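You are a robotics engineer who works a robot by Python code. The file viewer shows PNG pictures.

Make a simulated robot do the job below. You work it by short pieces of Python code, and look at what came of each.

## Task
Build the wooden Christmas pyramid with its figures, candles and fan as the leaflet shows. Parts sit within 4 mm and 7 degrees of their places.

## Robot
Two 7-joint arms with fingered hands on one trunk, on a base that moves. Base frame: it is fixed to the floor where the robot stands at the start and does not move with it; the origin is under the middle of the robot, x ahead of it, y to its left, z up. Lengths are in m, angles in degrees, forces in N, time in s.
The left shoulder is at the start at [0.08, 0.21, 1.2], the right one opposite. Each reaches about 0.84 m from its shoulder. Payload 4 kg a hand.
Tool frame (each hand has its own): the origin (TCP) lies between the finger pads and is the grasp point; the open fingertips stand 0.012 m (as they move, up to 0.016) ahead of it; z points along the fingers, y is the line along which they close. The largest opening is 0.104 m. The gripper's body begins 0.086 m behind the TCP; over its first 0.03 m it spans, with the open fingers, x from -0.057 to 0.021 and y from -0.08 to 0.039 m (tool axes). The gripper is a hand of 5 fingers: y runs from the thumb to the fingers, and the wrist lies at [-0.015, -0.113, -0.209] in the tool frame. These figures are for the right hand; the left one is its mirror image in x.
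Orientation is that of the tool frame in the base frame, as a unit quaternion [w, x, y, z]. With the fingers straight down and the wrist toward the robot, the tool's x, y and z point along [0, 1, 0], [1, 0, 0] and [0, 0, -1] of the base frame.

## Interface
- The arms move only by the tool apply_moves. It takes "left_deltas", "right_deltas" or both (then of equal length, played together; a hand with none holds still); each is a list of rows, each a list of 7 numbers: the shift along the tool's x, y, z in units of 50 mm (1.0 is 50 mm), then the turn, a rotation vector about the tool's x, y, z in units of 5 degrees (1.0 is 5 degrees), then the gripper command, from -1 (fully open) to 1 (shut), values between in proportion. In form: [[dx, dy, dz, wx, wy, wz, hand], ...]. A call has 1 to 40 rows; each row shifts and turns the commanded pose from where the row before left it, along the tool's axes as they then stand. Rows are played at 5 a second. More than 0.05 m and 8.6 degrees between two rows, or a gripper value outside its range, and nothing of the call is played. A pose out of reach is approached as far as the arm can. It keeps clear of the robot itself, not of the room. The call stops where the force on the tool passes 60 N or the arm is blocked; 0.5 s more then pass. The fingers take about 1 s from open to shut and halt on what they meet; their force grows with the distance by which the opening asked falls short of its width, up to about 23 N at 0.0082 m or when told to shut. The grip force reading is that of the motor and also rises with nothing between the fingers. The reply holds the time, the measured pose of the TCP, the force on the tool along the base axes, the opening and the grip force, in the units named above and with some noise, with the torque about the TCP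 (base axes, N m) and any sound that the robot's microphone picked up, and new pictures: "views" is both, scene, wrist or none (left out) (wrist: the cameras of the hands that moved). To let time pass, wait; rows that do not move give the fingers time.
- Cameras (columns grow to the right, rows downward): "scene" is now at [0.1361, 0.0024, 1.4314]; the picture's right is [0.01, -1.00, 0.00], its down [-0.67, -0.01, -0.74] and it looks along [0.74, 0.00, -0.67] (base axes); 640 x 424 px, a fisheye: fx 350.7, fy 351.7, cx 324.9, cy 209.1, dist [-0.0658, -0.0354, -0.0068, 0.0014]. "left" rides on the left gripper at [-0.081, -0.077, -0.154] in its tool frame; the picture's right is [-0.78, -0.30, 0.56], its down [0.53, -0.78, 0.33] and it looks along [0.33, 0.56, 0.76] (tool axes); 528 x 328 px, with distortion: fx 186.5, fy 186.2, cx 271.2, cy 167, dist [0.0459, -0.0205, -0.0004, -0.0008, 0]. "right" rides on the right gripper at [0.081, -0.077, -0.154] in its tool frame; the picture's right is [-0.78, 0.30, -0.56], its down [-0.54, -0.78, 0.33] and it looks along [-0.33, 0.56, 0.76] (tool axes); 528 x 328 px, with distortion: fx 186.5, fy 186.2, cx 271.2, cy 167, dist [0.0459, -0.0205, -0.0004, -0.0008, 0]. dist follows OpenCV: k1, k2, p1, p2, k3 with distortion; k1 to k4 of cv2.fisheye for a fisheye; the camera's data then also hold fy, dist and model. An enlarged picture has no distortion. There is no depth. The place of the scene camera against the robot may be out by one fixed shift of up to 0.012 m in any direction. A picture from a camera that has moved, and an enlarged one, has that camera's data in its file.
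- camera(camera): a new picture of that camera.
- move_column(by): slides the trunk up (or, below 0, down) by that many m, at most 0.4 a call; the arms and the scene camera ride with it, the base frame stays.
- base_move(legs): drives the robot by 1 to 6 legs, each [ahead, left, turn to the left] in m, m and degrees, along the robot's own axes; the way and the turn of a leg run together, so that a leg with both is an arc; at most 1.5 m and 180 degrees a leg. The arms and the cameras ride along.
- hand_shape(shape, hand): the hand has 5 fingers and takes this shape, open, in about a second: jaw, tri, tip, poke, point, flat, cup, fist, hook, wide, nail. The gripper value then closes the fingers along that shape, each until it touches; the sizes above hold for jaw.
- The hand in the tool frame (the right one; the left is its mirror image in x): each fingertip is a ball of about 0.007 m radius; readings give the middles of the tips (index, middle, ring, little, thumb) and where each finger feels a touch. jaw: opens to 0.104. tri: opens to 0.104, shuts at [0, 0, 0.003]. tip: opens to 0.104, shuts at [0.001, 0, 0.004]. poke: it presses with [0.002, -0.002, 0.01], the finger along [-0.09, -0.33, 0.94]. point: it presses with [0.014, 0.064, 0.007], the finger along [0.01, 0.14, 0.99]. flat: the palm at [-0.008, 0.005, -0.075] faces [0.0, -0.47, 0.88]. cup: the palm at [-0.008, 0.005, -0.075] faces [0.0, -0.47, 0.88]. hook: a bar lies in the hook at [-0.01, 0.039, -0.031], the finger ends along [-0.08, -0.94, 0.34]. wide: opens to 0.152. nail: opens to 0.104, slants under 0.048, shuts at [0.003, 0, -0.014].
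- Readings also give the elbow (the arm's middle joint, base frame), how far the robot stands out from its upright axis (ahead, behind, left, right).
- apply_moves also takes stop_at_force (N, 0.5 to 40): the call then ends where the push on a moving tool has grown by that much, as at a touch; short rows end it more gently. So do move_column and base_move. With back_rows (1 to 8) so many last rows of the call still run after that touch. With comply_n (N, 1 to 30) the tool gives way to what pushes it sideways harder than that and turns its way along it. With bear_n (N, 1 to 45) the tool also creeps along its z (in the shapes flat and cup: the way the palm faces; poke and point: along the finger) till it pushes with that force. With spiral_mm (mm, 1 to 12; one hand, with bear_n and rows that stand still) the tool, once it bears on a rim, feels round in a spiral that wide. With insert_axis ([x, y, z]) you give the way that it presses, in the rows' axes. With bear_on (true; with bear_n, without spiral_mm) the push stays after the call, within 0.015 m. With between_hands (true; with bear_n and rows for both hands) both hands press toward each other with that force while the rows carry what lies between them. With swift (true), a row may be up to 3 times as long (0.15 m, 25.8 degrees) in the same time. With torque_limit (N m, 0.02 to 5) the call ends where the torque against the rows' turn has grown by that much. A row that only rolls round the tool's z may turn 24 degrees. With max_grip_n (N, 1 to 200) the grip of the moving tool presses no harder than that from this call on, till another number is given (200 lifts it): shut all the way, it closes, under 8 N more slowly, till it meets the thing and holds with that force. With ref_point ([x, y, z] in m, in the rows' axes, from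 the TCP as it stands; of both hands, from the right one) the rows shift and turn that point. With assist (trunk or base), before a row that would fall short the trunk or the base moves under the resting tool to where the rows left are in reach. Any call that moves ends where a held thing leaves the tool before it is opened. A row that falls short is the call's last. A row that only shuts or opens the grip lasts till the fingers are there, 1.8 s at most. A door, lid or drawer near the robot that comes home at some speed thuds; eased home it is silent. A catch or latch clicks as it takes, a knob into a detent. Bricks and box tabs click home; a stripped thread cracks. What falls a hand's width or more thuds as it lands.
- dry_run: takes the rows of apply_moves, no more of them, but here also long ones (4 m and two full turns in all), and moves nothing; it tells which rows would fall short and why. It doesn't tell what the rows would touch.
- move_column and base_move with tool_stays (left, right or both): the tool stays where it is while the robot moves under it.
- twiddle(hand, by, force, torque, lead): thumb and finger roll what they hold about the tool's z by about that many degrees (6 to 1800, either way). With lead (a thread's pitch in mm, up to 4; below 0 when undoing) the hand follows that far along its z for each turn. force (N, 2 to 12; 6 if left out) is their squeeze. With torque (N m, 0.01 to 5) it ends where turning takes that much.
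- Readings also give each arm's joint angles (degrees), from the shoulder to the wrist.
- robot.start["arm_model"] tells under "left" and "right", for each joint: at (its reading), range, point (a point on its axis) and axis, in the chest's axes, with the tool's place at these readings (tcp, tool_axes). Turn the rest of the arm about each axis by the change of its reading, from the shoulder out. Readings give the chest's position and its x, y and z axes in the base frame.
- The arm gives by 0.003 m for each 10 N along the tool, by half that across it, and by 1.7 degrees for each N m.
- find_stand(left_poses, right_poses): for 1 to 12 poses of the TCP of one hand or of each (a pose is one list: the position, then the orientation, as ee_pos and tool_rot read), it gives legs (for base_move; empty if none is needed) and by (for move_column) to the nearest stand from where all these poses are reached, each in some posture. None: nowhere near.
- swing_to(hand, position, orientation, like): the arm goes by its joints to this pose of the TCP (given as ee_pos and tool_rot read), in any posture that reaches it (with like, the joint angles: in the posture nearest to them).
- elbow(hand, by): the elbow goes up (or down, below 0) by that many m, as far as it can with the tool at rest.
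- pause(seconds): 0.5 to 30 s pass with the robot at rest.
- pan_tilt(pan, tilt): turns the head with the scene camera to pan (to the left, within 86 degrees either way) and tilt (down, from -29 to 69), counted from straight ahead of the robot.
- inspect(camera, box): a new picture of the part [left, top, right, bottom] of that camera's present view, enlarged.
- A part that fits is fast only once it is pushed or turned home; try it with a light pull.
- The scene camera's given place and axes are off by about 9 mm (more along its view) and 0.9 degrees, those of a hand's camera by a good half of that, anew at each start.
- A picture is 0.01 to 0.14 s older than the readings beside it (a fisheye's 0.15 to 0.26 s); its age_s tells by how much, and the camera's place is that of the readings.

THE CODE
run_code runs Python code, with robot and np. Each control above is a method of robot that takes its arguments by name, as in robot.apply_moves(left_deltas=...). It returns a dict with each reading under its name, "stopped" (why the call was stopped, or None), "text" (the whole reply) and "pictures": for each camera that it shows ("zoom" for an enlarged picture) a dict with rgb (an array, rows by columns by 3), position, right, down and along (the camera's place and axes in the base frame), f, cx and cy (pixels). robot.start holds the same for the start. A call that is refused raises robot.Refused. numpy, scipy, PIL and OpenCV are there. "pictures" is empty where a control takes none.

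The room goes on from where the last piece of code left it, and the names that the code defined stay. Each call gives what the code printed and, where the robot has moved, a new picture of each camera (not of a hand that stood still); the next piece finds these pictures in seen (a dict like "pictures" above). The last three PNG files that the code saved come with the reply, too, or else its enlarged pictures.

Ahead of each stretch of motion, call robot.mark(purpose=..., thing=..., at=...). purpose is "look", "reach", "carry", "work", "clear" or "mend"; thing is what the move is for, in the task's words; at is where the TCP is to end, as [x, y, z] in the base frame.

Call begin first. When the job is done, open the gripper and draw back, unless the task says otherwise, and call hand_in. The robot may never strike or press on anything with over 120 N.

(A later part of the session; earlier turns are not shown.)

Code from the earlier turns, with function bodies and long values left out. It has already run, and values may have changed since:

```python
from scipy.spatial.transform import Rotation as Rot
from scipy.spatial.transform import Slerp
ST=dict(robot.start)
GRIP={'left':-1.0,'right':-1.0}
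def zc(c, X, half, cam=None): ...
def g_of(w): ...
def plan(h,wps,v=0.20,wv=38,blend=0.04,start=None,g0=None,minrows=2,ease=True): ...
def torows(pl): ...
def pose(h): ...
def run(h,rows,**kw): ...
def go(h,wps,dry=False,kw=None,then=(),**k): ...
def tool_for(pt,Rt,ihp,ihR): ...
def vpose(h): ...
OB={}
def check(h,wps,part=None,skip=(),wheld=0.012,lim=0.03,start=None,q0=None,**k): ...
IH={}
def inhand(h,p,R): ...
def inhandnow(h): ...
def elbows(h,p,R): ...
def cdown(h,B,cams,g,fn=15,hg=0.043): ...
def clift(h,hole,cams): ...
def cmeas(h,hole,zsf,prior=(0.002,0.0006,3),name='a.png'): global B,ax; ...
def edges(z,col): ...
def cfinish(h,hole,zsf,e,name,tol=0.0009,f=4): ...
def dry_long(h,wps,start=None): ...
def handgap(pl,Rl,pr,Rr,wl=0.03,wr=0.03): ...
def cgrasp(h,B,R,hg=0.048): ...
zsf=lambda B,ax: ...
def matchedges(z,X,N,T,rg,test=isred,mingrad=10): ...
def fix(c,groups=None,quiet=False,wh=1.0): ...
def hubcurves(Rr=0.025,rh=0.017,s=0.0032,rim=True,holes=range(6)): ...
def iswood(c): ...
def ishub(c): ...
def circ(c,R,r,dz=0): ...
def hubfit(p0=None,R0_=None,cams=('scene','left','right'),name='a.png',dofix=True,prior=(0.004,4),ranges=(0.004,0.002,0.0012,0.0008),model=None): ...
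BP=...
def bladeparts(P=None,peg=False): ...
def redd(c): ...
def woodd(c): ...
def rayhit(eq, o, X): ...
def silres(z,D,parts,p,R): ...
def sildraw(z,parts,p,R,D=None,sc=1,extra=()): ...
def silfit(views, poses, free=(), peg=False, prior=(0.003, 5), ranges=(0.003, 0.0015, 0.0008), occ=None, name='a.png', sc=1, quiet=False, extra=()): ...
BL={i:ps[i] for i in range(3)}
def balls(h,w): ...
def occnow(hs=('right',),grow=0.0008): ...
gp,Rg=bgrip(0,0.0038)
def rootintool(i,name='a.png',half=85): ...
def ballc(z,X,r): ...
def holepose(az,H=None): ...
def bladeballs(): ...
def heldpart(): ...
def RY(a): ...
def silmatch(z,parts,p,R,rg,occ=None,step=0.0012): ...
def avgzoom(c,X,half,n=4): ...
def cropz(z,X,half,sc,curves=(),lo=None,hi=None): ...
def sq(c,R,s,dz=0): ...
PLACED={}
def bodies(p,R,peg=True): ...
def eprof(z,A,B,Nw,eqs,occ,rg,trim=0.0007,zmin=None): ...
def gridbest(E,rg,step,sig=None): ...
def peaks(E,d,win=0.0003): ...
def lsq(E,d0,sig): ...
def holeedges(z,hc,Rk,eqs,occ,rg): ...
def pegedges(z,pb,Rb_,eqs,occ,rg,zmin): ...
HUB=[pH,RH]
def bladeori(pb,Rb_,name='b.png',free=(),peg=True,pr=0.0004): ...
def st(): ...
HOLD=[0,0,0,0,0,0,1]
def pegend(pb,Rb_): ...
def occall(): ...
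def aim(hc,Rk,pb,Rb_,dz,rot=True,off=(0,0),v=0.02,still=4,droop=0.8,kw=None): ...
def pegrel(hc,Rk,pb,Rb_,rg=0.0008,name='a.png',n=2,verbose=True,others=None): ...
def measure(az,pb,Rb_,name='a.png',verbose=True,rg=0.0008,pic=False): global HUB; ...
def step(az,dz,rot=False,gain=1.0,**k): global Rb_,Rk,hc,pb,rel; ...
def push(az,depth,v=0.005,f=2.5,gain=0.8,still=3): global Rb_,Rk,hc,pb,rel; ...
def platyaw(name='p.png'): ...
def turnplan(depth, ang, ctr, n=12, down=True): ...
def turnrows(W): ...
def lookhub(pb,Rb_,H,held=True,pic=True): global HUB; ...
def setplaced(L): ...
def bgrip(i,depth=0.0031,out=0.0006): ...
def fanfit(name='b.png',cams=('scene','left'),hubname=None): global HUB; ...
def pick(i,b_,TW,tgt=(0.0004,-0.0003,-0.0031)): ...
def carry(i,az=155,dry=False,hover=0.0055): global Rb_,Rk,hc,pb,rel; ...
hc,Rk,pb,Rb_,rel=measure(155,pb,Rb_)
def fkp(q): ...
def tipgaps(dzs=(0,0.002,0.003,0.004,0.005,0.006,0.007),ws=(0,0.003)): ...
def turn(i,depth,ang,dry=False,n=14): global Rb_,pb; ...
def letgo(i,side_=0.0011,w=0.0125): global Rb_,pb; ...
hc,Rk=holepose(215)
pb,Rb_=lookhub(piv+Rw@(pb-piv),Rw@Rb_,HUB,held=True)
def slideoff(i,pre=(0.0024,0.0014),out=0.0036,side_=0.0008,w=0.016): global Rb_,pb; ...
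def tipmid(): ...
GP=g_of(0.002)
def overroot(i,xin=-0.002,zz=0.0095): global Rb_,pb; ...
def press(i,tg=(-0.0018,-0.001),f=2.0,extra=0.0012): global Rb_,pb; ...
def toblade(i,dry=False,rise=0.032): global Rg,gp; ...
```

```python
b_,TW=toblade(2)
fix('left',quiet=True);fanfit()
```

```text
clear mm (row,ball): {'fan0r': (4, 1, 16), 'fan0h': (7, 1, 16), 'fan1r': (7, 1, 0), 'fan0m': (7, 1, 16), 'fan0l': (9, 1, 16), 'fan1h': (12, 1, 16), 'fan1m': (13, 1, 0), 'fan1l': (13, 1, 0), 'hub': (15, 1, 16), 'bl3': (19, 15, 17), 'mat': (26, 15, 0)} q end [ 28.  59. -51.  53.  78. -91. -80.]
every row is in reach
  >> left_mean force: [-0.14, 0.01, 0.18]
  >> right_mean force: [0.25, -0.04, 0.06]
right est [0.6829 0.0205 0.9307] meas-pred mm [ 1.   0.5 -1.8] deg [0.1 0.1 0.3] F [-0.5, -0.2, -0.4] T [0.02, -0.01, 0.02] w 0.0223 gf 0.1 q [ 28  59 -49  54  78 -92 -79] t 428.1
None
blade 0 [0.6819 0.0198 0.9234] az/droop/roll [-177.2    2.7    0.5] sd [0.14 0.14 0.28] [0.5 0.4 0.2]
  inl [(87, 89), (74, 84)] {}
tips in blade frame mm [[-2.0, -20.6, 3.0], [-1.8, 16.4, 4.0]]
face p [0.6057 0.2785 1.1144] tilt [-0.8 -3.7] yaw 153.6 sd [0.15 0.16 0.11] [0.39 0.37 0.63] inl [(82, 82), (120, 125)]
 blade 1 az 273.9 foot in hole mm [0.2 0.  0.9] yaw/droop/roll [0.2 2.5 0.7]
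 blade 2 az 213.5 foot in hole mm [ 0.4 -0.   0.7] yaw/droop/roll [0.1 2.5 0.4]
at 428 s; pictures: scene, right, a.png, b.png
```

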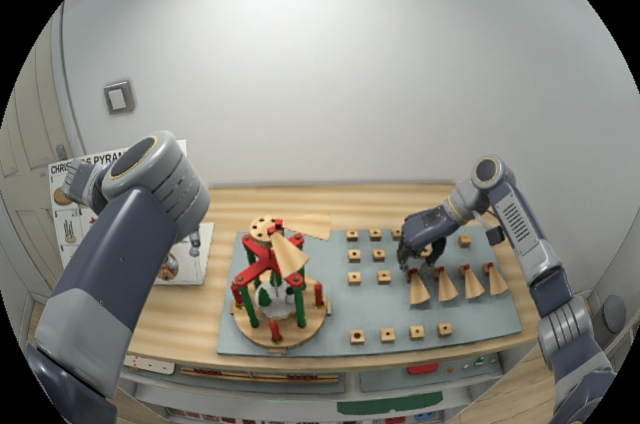

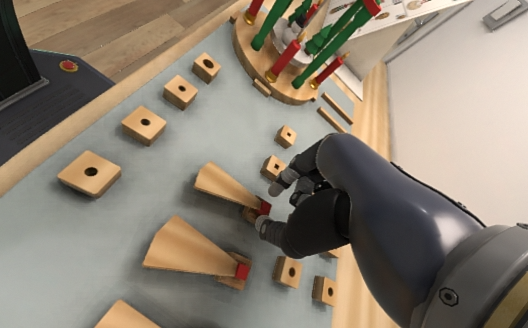

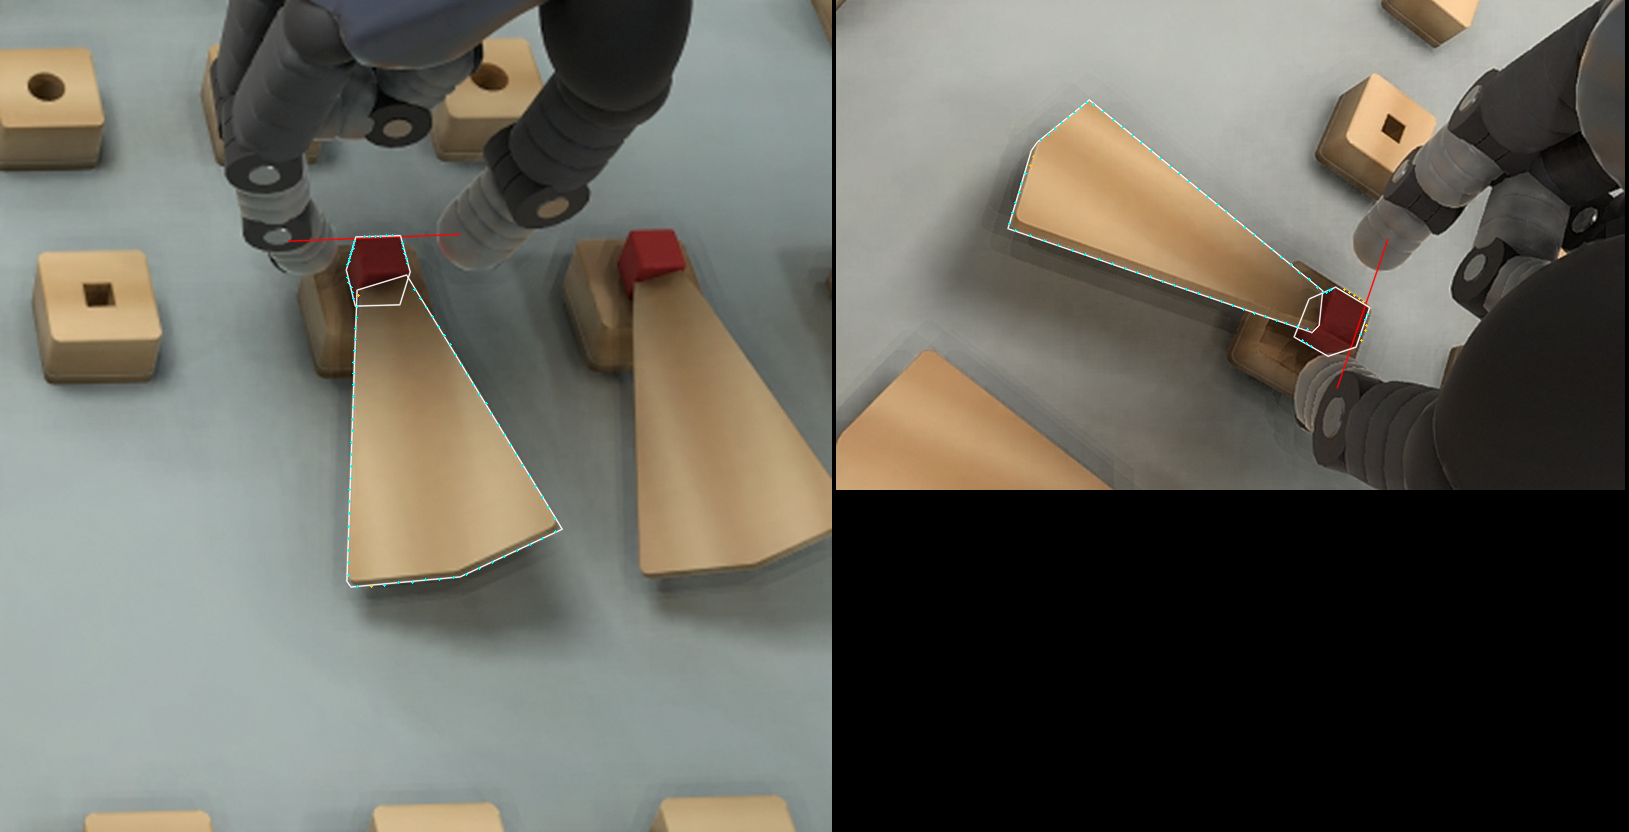

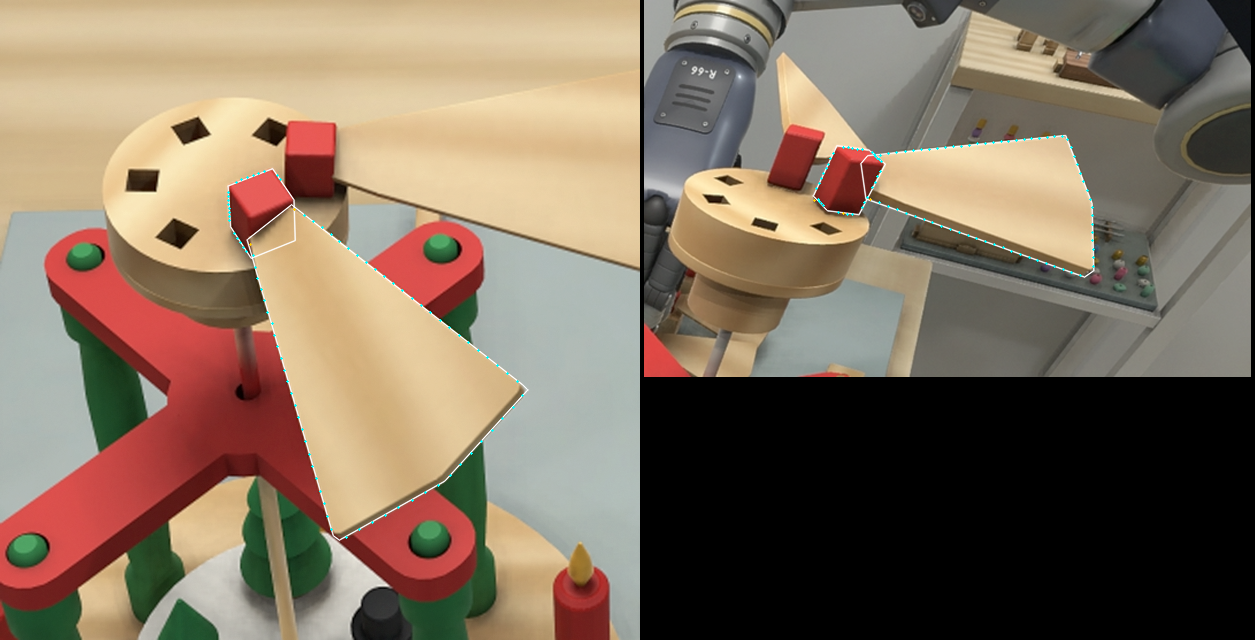

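```python
GH=[g_of(0.0066)]
_run0=run
def run(h,rows,**kw):
    sub=h=='right' and rows[-1][6]==1
    if h=='right':rows=[list(w[:6])+[GH[0] if w[6]==1 else w[6]] for w in rows]
    r=_run0(h,rows,**kw)
    if sub:GRIP[h]=1
    return r
def pick(i,b_,TW,tgt=(0.0008,-0.0003,-0.0029)):
    pb_,Rr=b_;BL[i]=b_;p,R=pose('right');d=Rr@np.array(tgt)-(TW.mean(0)-pb_);d=d*[0.85,0.85,0.92]
    r=go('right',[(p+[d[0],d[1],d[2]*0.5],Rg,g_of(0.020)),(p+d,Rg,g_of(0.017))],v=0.025,blend=0.003,kw=dict(stop_at_force=4),then=[[0,0,0,0,0,0,g_of(0.016)]])
    if r['stopped']:print(r['stopped']);return
    b_,TW=rootintool(i,name=None);pb_,Rr=b_;e=np.array(tgt)+[0.0005,0,0]-Rr.T@(TW.mean(0)-pb_);print('left to correct',(e*1e3).round(1))
    if np.abs(e).max()>0.0025:return
    e=np.where(np.abs(e)>0.0005,e*0.8,0);dt=pose('right')[1].T@(Rr@e)/0.05
    r=run('right',[list(dt)+[0,0,0,g_of(0.0125)],HOLD,HOLD,HOLD],max_grip_n=16)
    b_,TW=rootintool(i);inhand('right',*b_);OB.pop(f'bl{i}',None);return b_
b2=pick(2,b_,TW)
```

```text
right est [0.6805 0.0185 0.9246] meas-pred mm [-1.  -0.8 -0.2] deg [ 0.1 -0.1 -0.1] F [0.2, 0.8, 0.8] T [-0.05, 0.0, -0.06] w 0.0179 gf 0.0 q [ 29  58 -50  55  77 -92 -80] t 429.7
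blade 0 [0.6819 0.0191 0.9237] az/droop/roll [-177.2    2.7   -1. ] sd [0.15 0.21 0.32] [0.6 0.4 0.3]
  inl [(66, 68), (70, 80)] {}
tips in blade frame mm [[1.6, -14.9, -2.4], [0.8, 14.0, 0.1]]
left to correct [ 0.1  0.2 -1.7]
  >> left_mean force: [-0.01, -0.25, -0.02]
  >> right_mean force: [0.61, 0.89, 0.01]
right est [0.6804 0.0183 0.9236] meas-pred mm [-0.6 -0.4  0.9] deg [ 0.1 -0.1 -0.1] F [-0.9, 0.3, 1.4] T [-0.03, 0.03, 0.01] w 0.0093 gf 8.7 q [ 29  58 -50  55  77 -92 -80] t 431.4
  touch [[0.0005, 0.0052, 0.0046], None, None, None, [-0.0001, -0.0054, 0.0032]] tips [[0.001, 0.0095, 0.0041], [-0.008, -0.0032, -0.058], [0.0003, -0.0101, 0.0026]]
blade 0 [0.6824 0.0198 0.9236] az/droop/roll [-176.4    2.2   -0. ] sd [0.18 0.29 0.42] [0.6 0.5 0.3]
  inl [(56, 65), (39, 63)] {}
tips in blade frame mm [[2.0, -9.8, -2.6], [1.6, 9.9, -1.1]]
at 431 s; pictures: scene, right, a.png
```

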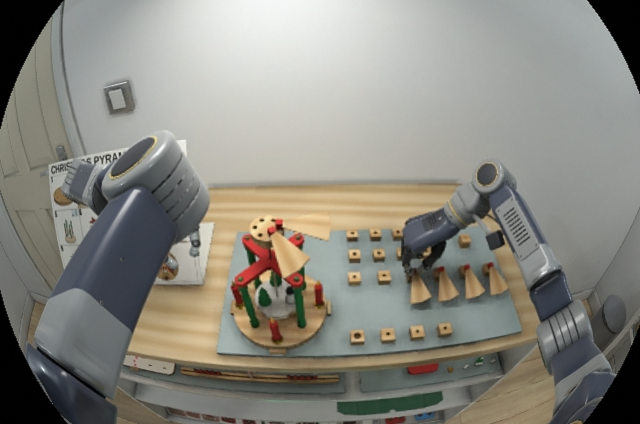

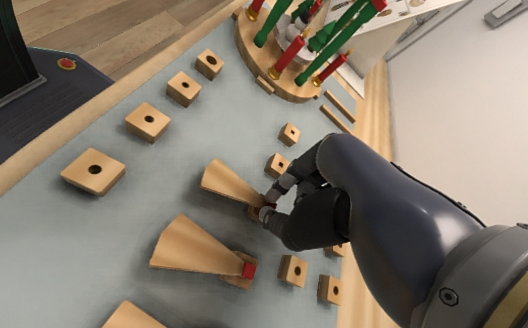

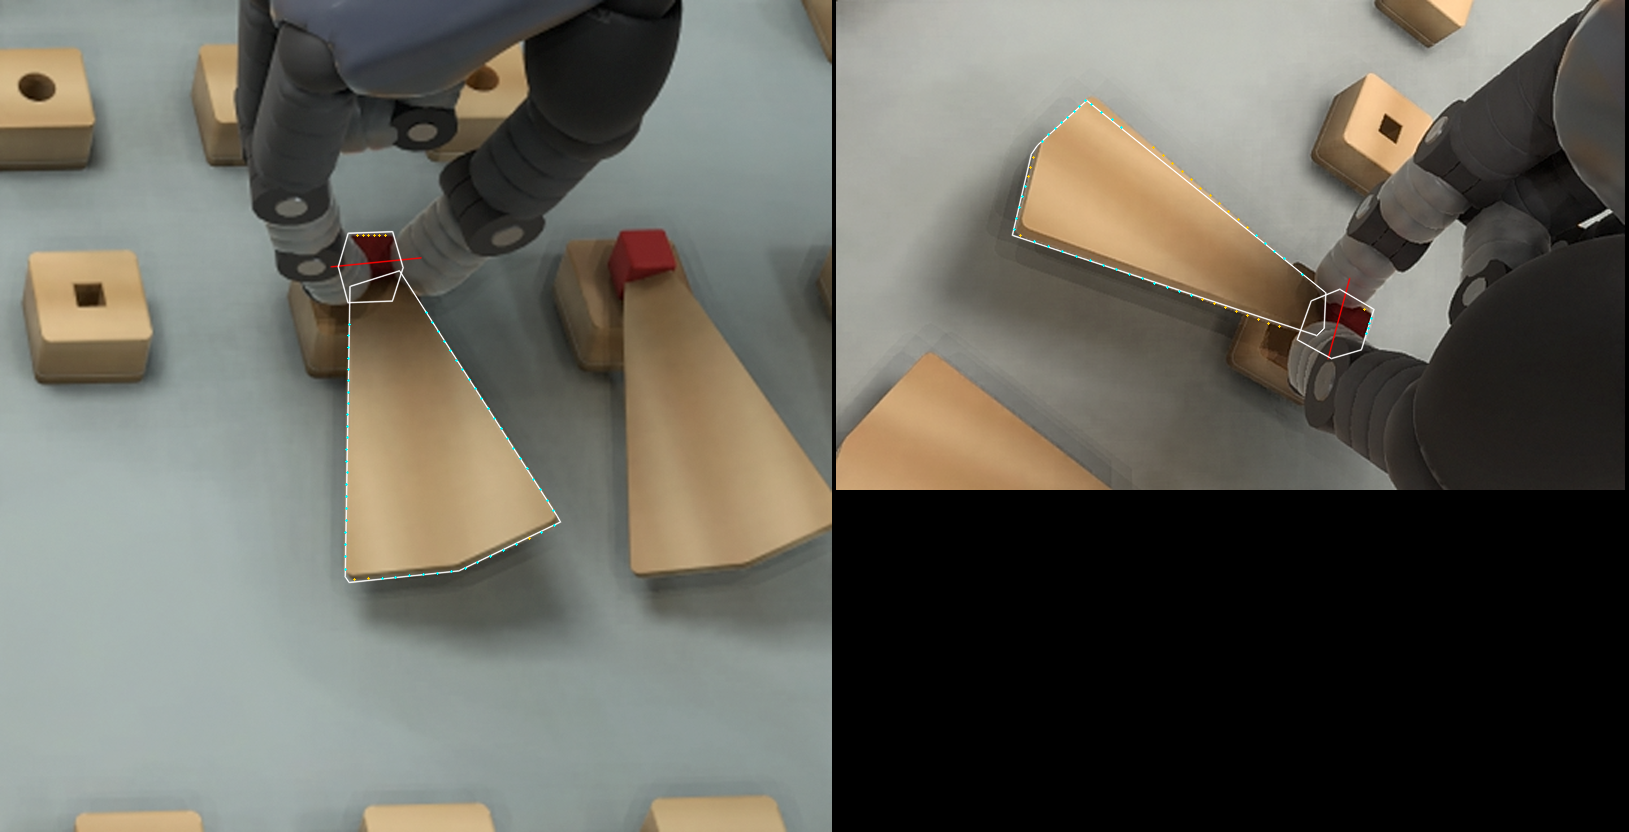

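```python
fix('scene');fix('right');b_,TW=rootintool(2,name=None);inhand('right',*b_)
_=carry(2,dry=True)
```

```text
scene fix holes 9 res 0.31 edges (228, 0.09) corr [-0.  -0.9 -0.3] [-0.06  0.02 -0.08]
right fix holes 4 res 0.26 edges None corr [ 2.1 -1.   0.9] [ 0.06  0.05 -0.03]
blade 0 [0.6824 0.0195 0.9239] az/droop/roll [-176.4    1.9    0.2] sd [0.18 0.27 0.4 ] [0.6 0.4 0.3]
  inl [(55, 65), (43, 68)] {}
tips in blade frame mm [[2.0, -10.1, -2.9], [1.5, 9.5, -1.5]]
  clear mm (row,ball): {'hub': (5, 19, 45), 'mat': (6, 1, 45), 'fan1r': (8, 19, 16), 'fan1m': (12, 19, 16), 'fan1l': (12, 19, 45), 'fan1h': (13, 19, 16), 'bl3': (18, 1, 18), 'fan0r': (20, 19, 16), 'blades': (21, 1, 56), 'fan0h': (22, 12, 45), 'rod': (23, 19, 45)} q end [  5.  75. -51.  86.  66. -85.   6.]
19 rows: every row is in reach
at 431 s; pictures: scene, 6081_zoom.png, 6083_zoom.png, 6085_zoom.png
```

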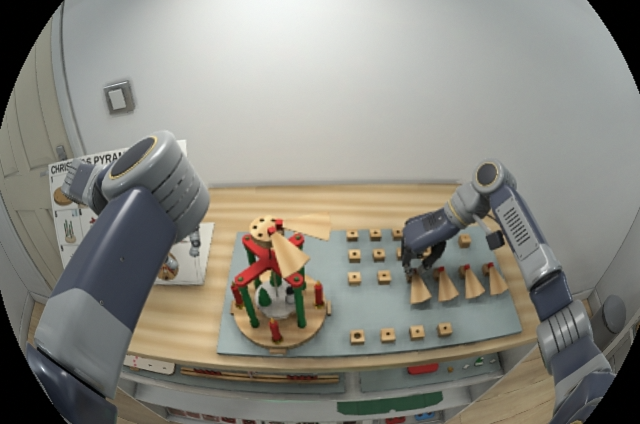

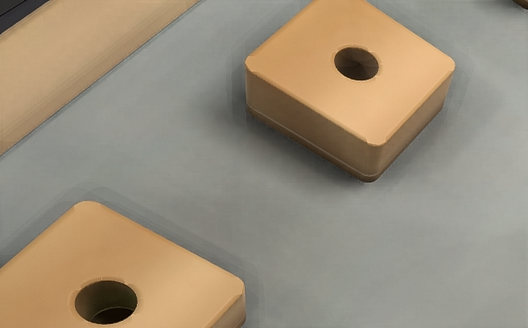

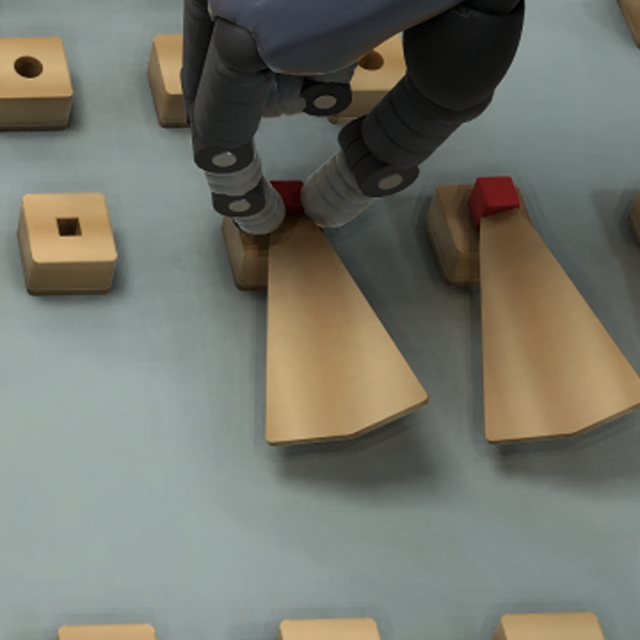

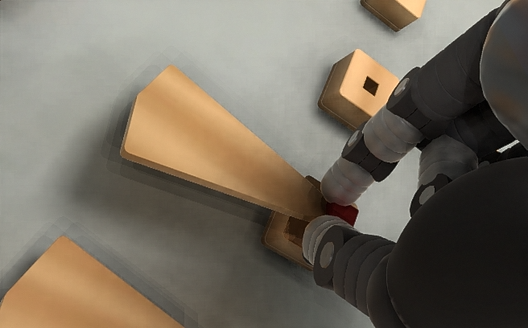

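```python
p,R=pose('right')
robot.mark(purpose='carry',thing='blade 3',at=[0.590,0.287,1.130])
r=go('right',[(p+[0,0,0.014],None,1,0.035),(p+[0,0,0.045],None,1,0.09)],blend=0.004,then=[HOLD]*2)
fix('scene',quiet=True);fix('right')
pb,Rb_=inhandnow('right')
views=[(zc('scene',pb+Rb_@[0.035,0,-0.005],28),0),(zc('right',pb+Rb_@[0.03,0,-0.005],85),0)]
ps,_=silfit(views,[(pb,Rb_)],prior=(0.002,(3,5,3)),occ=occnow(),sc=1.3);pb,Rb_=ps[0];inhand('right',pb,Rb_);tipgaps()
```

```text
STOPPED: stopped in row 4 (right hand): the held thing left the tool; the commanded pose is now the measured one
right est [0.6808 0.0184 0.9357] meas-pred mm [  0.4   0.  -32.9] deg [ 0.1 -0.  -0.1] F [-0.4, -0.1, 0.1] T [-0.01, -0.02, -0.02] w 0.0053 gf 10.0 q [ 29  58 -49  56  77 -93 -78] t 432.6
right fix holes 5 res 0.24 edges None corr [ 1.2 -0.7 -0.1] [ 0.04  0.02 -0.08]
blade 0 [0.6812 0.0194 0.931 ] az/droop/roll [-177.5    7.9   -0.8] sd [0.29 0.52 1.11] [1.3 1.1 0.6]
  inl [(15, 49), (22, 43)] {}
tips in blade frame [[1.1, -4.7, 3.2], [-0.5, 6.4, 5.0]]
at 433 s; pictures: scene, right, a.png
```

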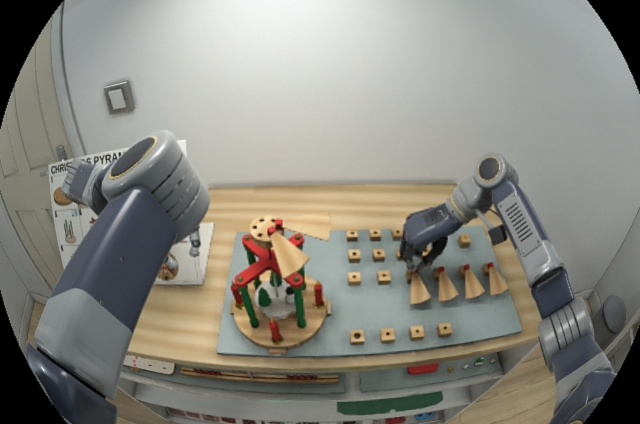

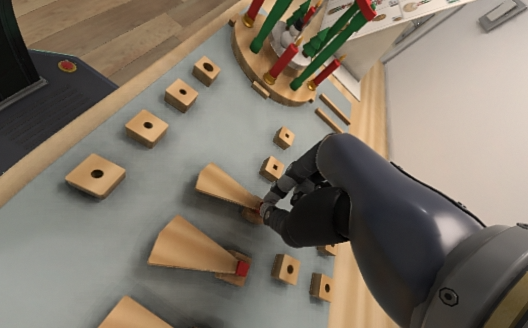

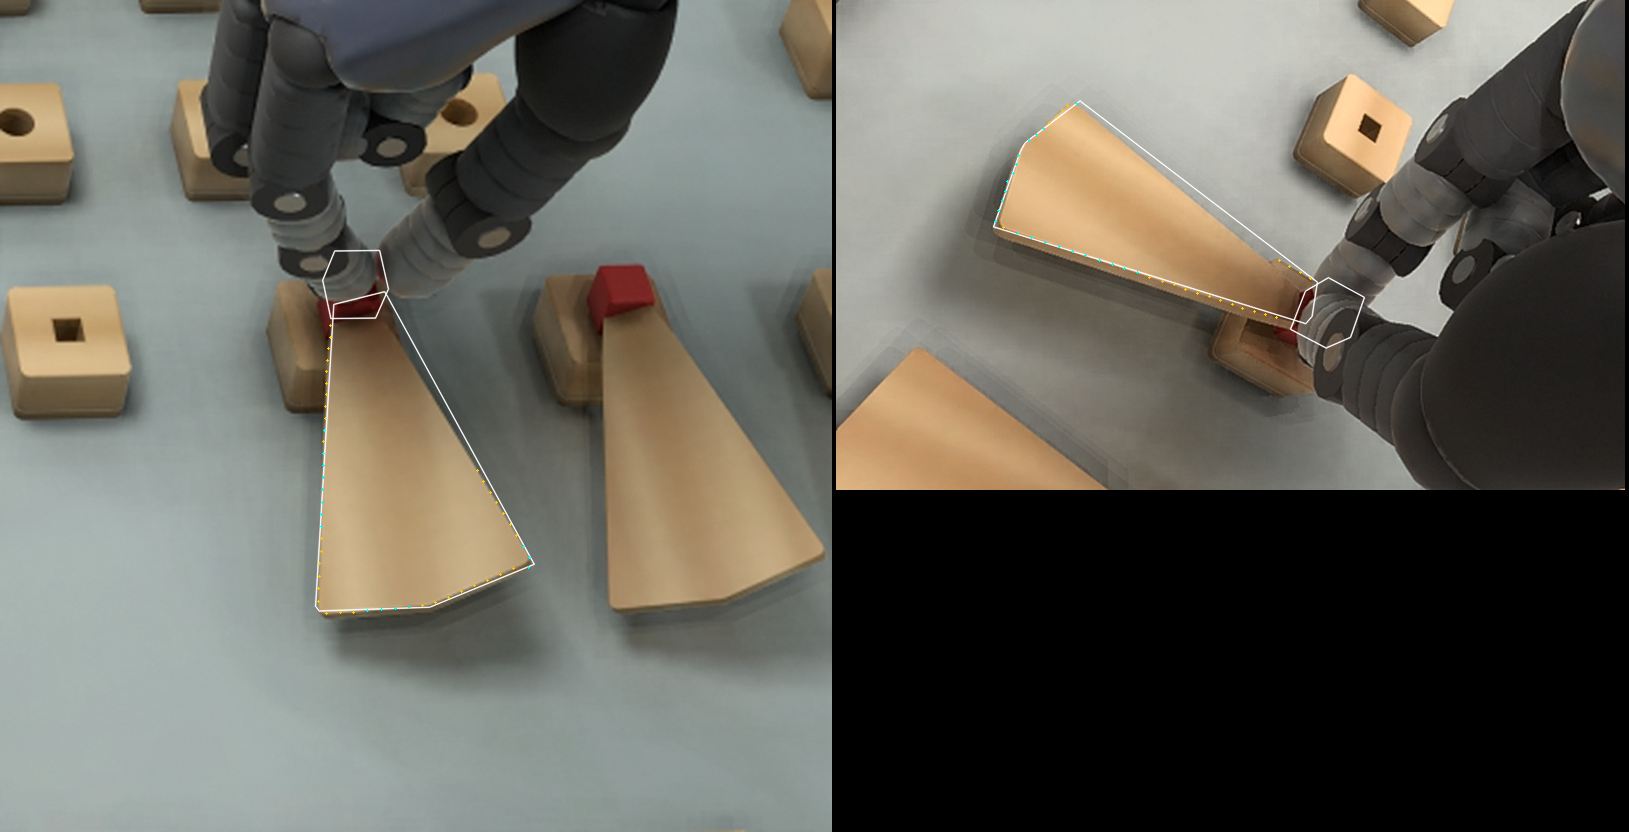

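```python
GH[0]=1
b_,TW=rootintool(2,name='b.png')
def pick(i,b_,TW,tgt=(0.0006,-0.0003,-0.0037),reopen=False):
    pb_,Rr=b_;BL[i]=b_;p,R=pose('right');d=Rr@np.array(tgt)-(TW.mean(0)-pb_);d=d*[0.9,0.9,1.0]
    if reopen:run('right',[[0,0,0,0,0,0,g_of(0.020)]])
    r=go('right',[(p+[d[0],d[1],d[2]*0.5],Rg,g_of(0.020)),(p+d,Rg,g_of(0.017))],v=0.025,blend=0.003,kw=dict(stop_at_force=4),then=[[0,0,0,0,0,0,g_of(0.017)]]*2)
    if r['stopped']:print(r['stopped']);return
    b_,TW=rootintool(i,name=None);pb_,Rr=b_;e=np.array(tgt)+[0.0005,0,0]-Rr.T@(TW.mean(0)-pb_);print('left to correct',(e*1e3).round(1))
    if np.abs(e).max()>0.0025:return
    e=np.where(np.abs(e)>0.0005,e*0.8,0)*[1,1,1.3 if e[2]<0 else 0.6];dt=pose('right')[1].T@(Rr@e)/0.05
    r=run('right',[list(dt)+[0,0,0,g_of(0.0135)],[0,0,0,0,0,0,g_of(0.007)],HOLD,HOLD],max_grip_n=12)
    b_,TW=rootintool(i);inhand('right',*b_);OB.pop(f'bl{i}',None);return b_
if np.linalg.norm(b_[0]-BL[2][0])<0.002:
    robot.mark(purpose='mend',thing='blade 3',at=[round(float(x),4) for x in gp])
    b2=pick(2,b_,TW,reopen=True)
```

```text
blade 0 [0.682  0.0192 0.9234] az/droop/roll [-177.1    2.8   -1.1] sd [0.16 0.19 0.39] [0.6 0.5 0.2]
  inl [(68, 71), (65, 73)] {}
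tips in blade frame mm [[1.8, -5.1, 10.8], [0.4, 6.0, 12.7]]
  >> left_mean force: [0.19, 0.38, -0.17]
  >> right_mean force: [0.1, 0.1, -0.08]
right est [0.6808 0.0184 0.9358] meas-pred mm [-0.1 -0.   0.2] deg [-0. -0.  0.] F [-0.7, -0.2, 0.0] T [0.05, -0.01, 0.02] w 0.018 gf 0.0 q [ 29  58 -49  56  77 -93 -78] t 433.3
  >> left_mean force: [0.04, 0.12, -0.29]
  >> right_mean force: [-0.03, -0.02, -0.09]
right est [0.6823 0.0189 0.921 ] meas-pred mm [ 1.1 -1.1  1.7] deg [ 0.1 -0.2 -0.1] F [-0.1, -0.3, 0.5] T [-0.01, 0.03, -0.02] w 0.0178 gf 0.1 q [ 29  58 -49  54  77 -92 -80] t 434.9
blade 0 [0.6819 0.0192 0.9236] az/droop/roll [-177.1    2.9   -1.5] sd [0.14 0.14 0.27] [0.5 0.3 0.2]
  inl [(86, 87), (78, 87)] {}
tips in blade frame mm [[-1.4, -16.3, -5.8], [-1.4, 16.6, -4.2]]
left to correct [ 2.5 -0.4  1.3]
at 435 s; pictures: scene, right, b.png
```

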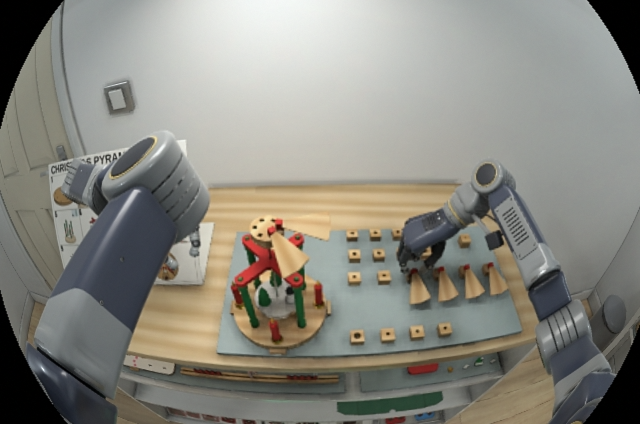

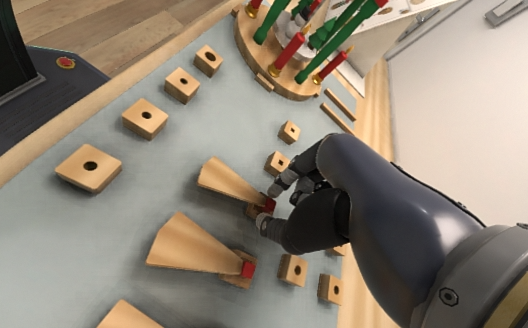

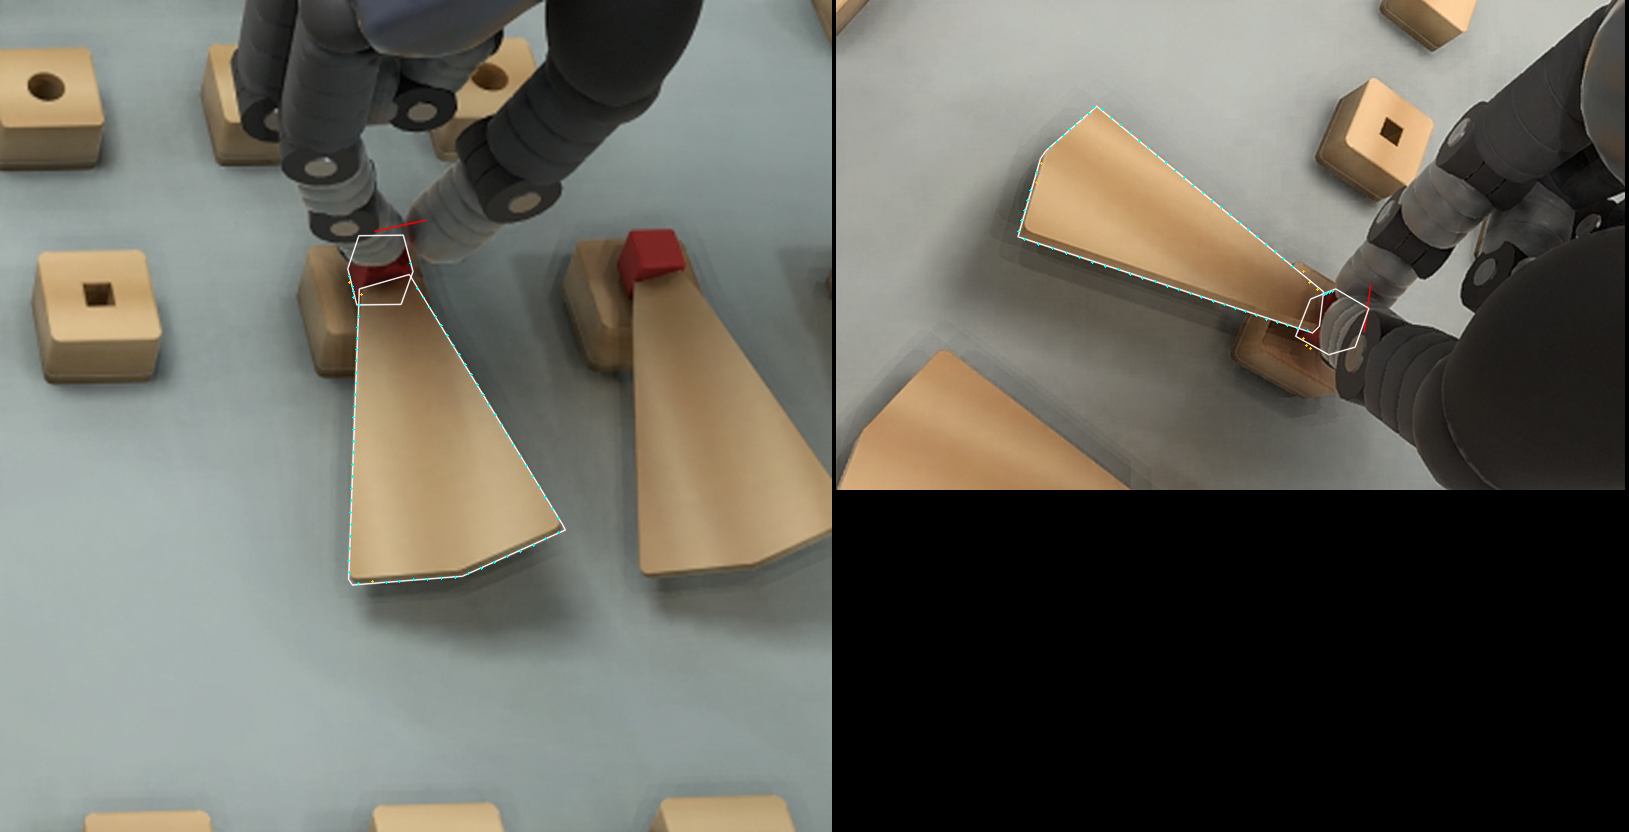

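```python
def close_on(i,e):
    Rr=BL[i][1];dt=pose('right')[1].T@(Rr@np.array(e))/0.05
    r=run('right',[list(dt)+[0,0,0,g_of(0.0135)],[0,0,0,0,0,0,g_of(0.0135)],[0,0,0,0,0,0,g_of(0.007)],HOLD,HOLD],max_grip_n=12)
    b_,TW=rootintool(i);inhand('right',*b_);OB.pop(f'bl{i}',None);return b_
b2=close_on(2,[0.002,-0.0003,0.0006])
```

```text
>> left_mean force: [-0.15, -0.04, -0.28]
  >> right_mean force: [0.08, 0.12, 0.3]
right est [0.6804 0.0189 0.9215] meas-pred mm [ 0.3 -0.5 -0. ] deg [ 0.  -0.1 -0.1] F [-0.1, -0.9, 0.7] T [0.04, -0.04, -0.01] w 0.0116 gf 11.7 q [ 29  57 -49  55  77 -92 -80] t 436.7
  touch [[0.0014, 0.0061, 0.0026], None, None, None, [-0.0007, -0.0044, 0.0023]] tips [[0.0013, 0.0105, 0.0027], [-0.0076, -0.0032, -0.055], [0.0, -0.0099, 0.0021]]
blade 0 [0.6822 0.0204 0.9234] az/droop/roll [-176.2    2.2    0.4] sd [0.17 0.25 0.33] [0.7 0.4 0.3]
  inl [(62, 66), (42, 69)] {}
tips in blade frame mm [[2.4, -10.8, -3.4], [1.4, 9.6, -3.0]]
at 437 s; pictures: scene, right, a.png
```

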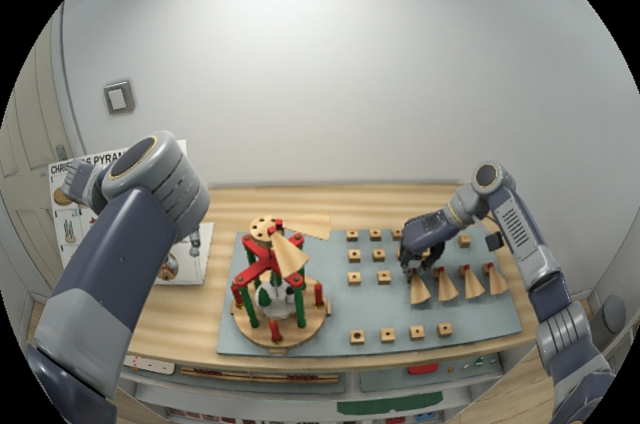

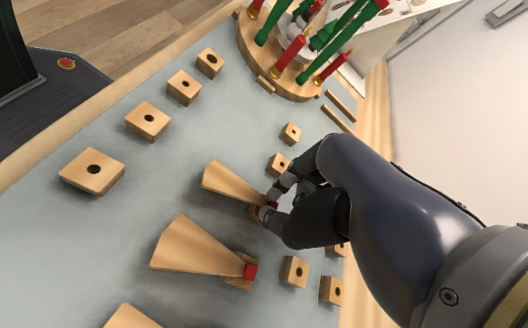

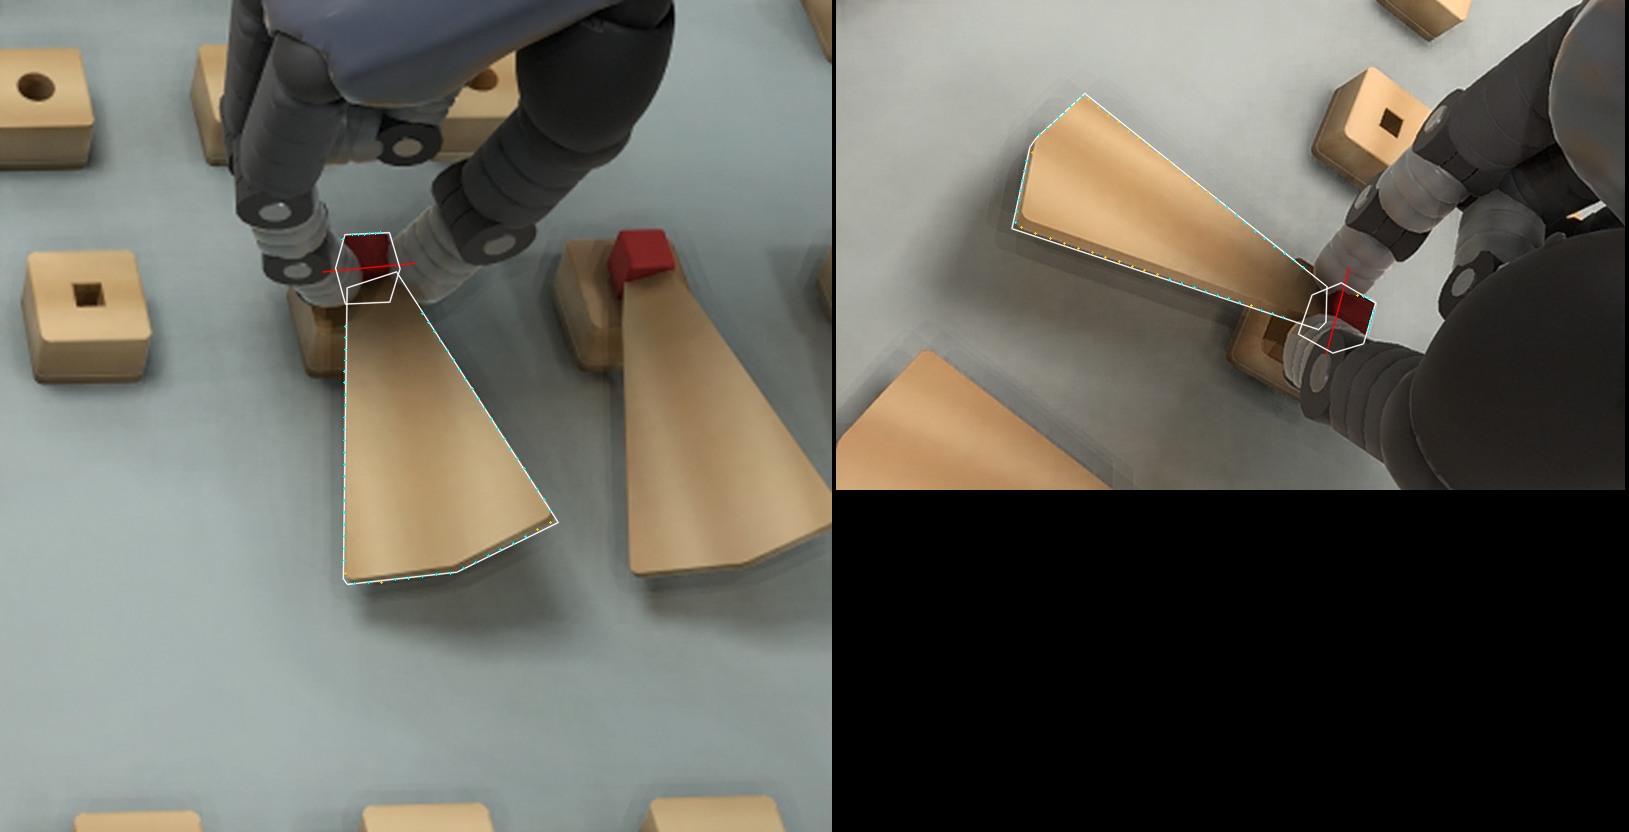

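```python
def lift(i):
    global pb,Rb_
    p,R=pose('right')
    robot.mark(purpose='carry',thing=f'blade {i+1}',at=[0.590,0.287,1.130])
    r=go('right',[(p+[0,0,0.014],None,1,0.03),(p+[0,0,0.045],None,1,0.09)],blend=0.004,then=[HOLD]*2)
    fix('scene',quiet=True);fix('right')
    pb,Rb_=inhandnow('right')
    views=[(zc('scene',pb+Rb_@[0.035,0,-0.005],28),0),(zc('right',pb+Rb_@[0.03,0,-0.005],85),0)]
    ps,_=silfit(views,[(pb,Rb_)],prior=(0.002,(3,5,3)),occ=occnow(),sc=1.3);pb,Rb_=ps[0];inhand('right',pb,Rb_);tipgaps();return r
r=lift(2)
```

```text
>> left_mean force: [-0.07, -0.15, -0.24]
  >> right_mean force: [0.23, 0.2, 0.14]
right est [0.6803 0.0191 0.9665] meas-pred mm [-0.3  0.4  0. ] deg [ 0.1 -0.1 -0. ] F [0.3, -0.8, 0.0] T [-0.06, -0.01, -0.03] w 0.0116 gf 12.1 q [ 29  61 -47  58  78 -96 -75] t 438.4
  touch [[0.0009, 0.0061, 0.0025], None, None, None, [0.0002, -0.0033, 0.0026]] tips [[0.0013, 0.0105, 0.0027], [-0.0081, -0.0016, -0.0588], [0.0, -0.0099, 0.0021]]
right fix holes 6 res 0.21 edges None corr [ 1.8 -1.3  0. ] [ 0.08  0.04 -0.03]
blade 0 [0.6818 0.0206 0.9691] az/droop/roll [-175.5    3.2    2.3] sd [0.16 0.24 0.35] [0.6 0.4 0.3]
  inl [(60, 65), (66, 67)] {}
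tips in blade frame [[2.1, -11.1, -3.7], [1.4, 9.3, -4.1]]
at 438 s; pictures: scene, right, a.png
```

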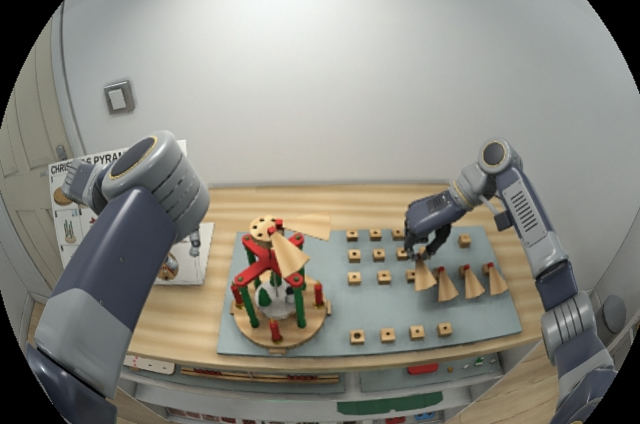

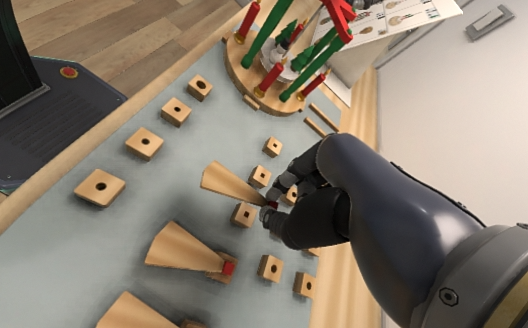

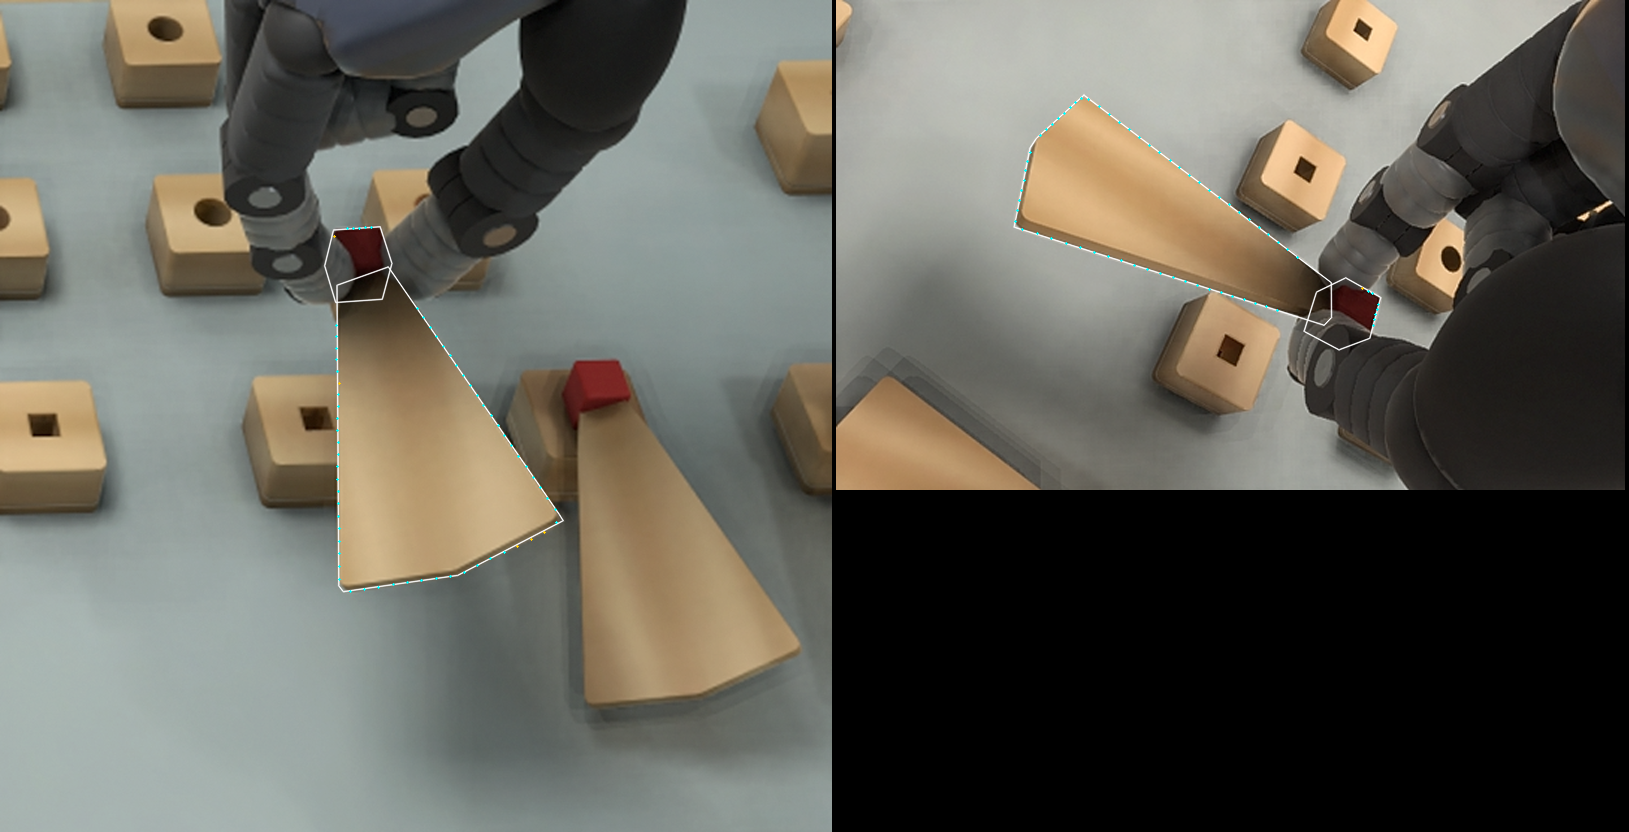

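```python
def carry(i,az=155,dry=False,hover=0.0048):
    global hc,Rk,pb,Rb_,rel
    hc,Rk=holepose(az);L=BP['h']+BP['pl'];Rt=Rk@RY(0.3)
    ph,Rh=tool_for(hc+Rk[:,2]*hover+Rt[:,2]*L,Rt,*IH['right']);p,R=pose('right');sl=Slerp([0,1],Rot.from_matrix([R,Rh]))
    ym=min(0.12,p[1]+0.55*(0.12-p[1])+0.01)
    wps=[(np.array([0.668,ym,1.16]),sl([0.15]).as_matrix()[0],1),(np.array([0.612,0.245,1.185]),sl([0.9]).as_matrix()[0],1),(ph+[0,0,0.028],Rh,1,0.12),(ph,Rh,1,0.05)]
    check('right',wps,part=heldpart(),v=0.2,blend=0.04,lim=0.022,wheld=0.007)
    t=robot.dry_run(right_deltas=torows(plan('right',wps,v=0.2,blend=0.04)))['text'].split('\n')[0];print(t)
    if dry or 'every row' not in t:return
    robot.mark(purpose='carry',thing=f'blade {i+1}',at=[round(float(x),4) for x in ph-[0,0,hover+0.006]])
    r=go('right',wps,v=0.2,blend=0.04,then=[HOLD]*5);print(r['stopped'])
    fix('right',quiet=True);hc,Rk,pb,Rb_,rel=measure(az,*inhandnow('right'),pic=True)
carry(2,dry=True)
```

```text
clear mm (row,ball): {'hub': (4, 16, 45), 'fan1r': (5, 16, 16), 'fan1l': (9, 16, 16), 'fan1m': (9, 16, 16), 'fan1h': (10, 16, 16), 'fan0r': (18, 16, 16)} q end [  5.  72. -49.  88.  64. -84.   6.]
every row is in reach
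at 438 s; pictures: scene
```

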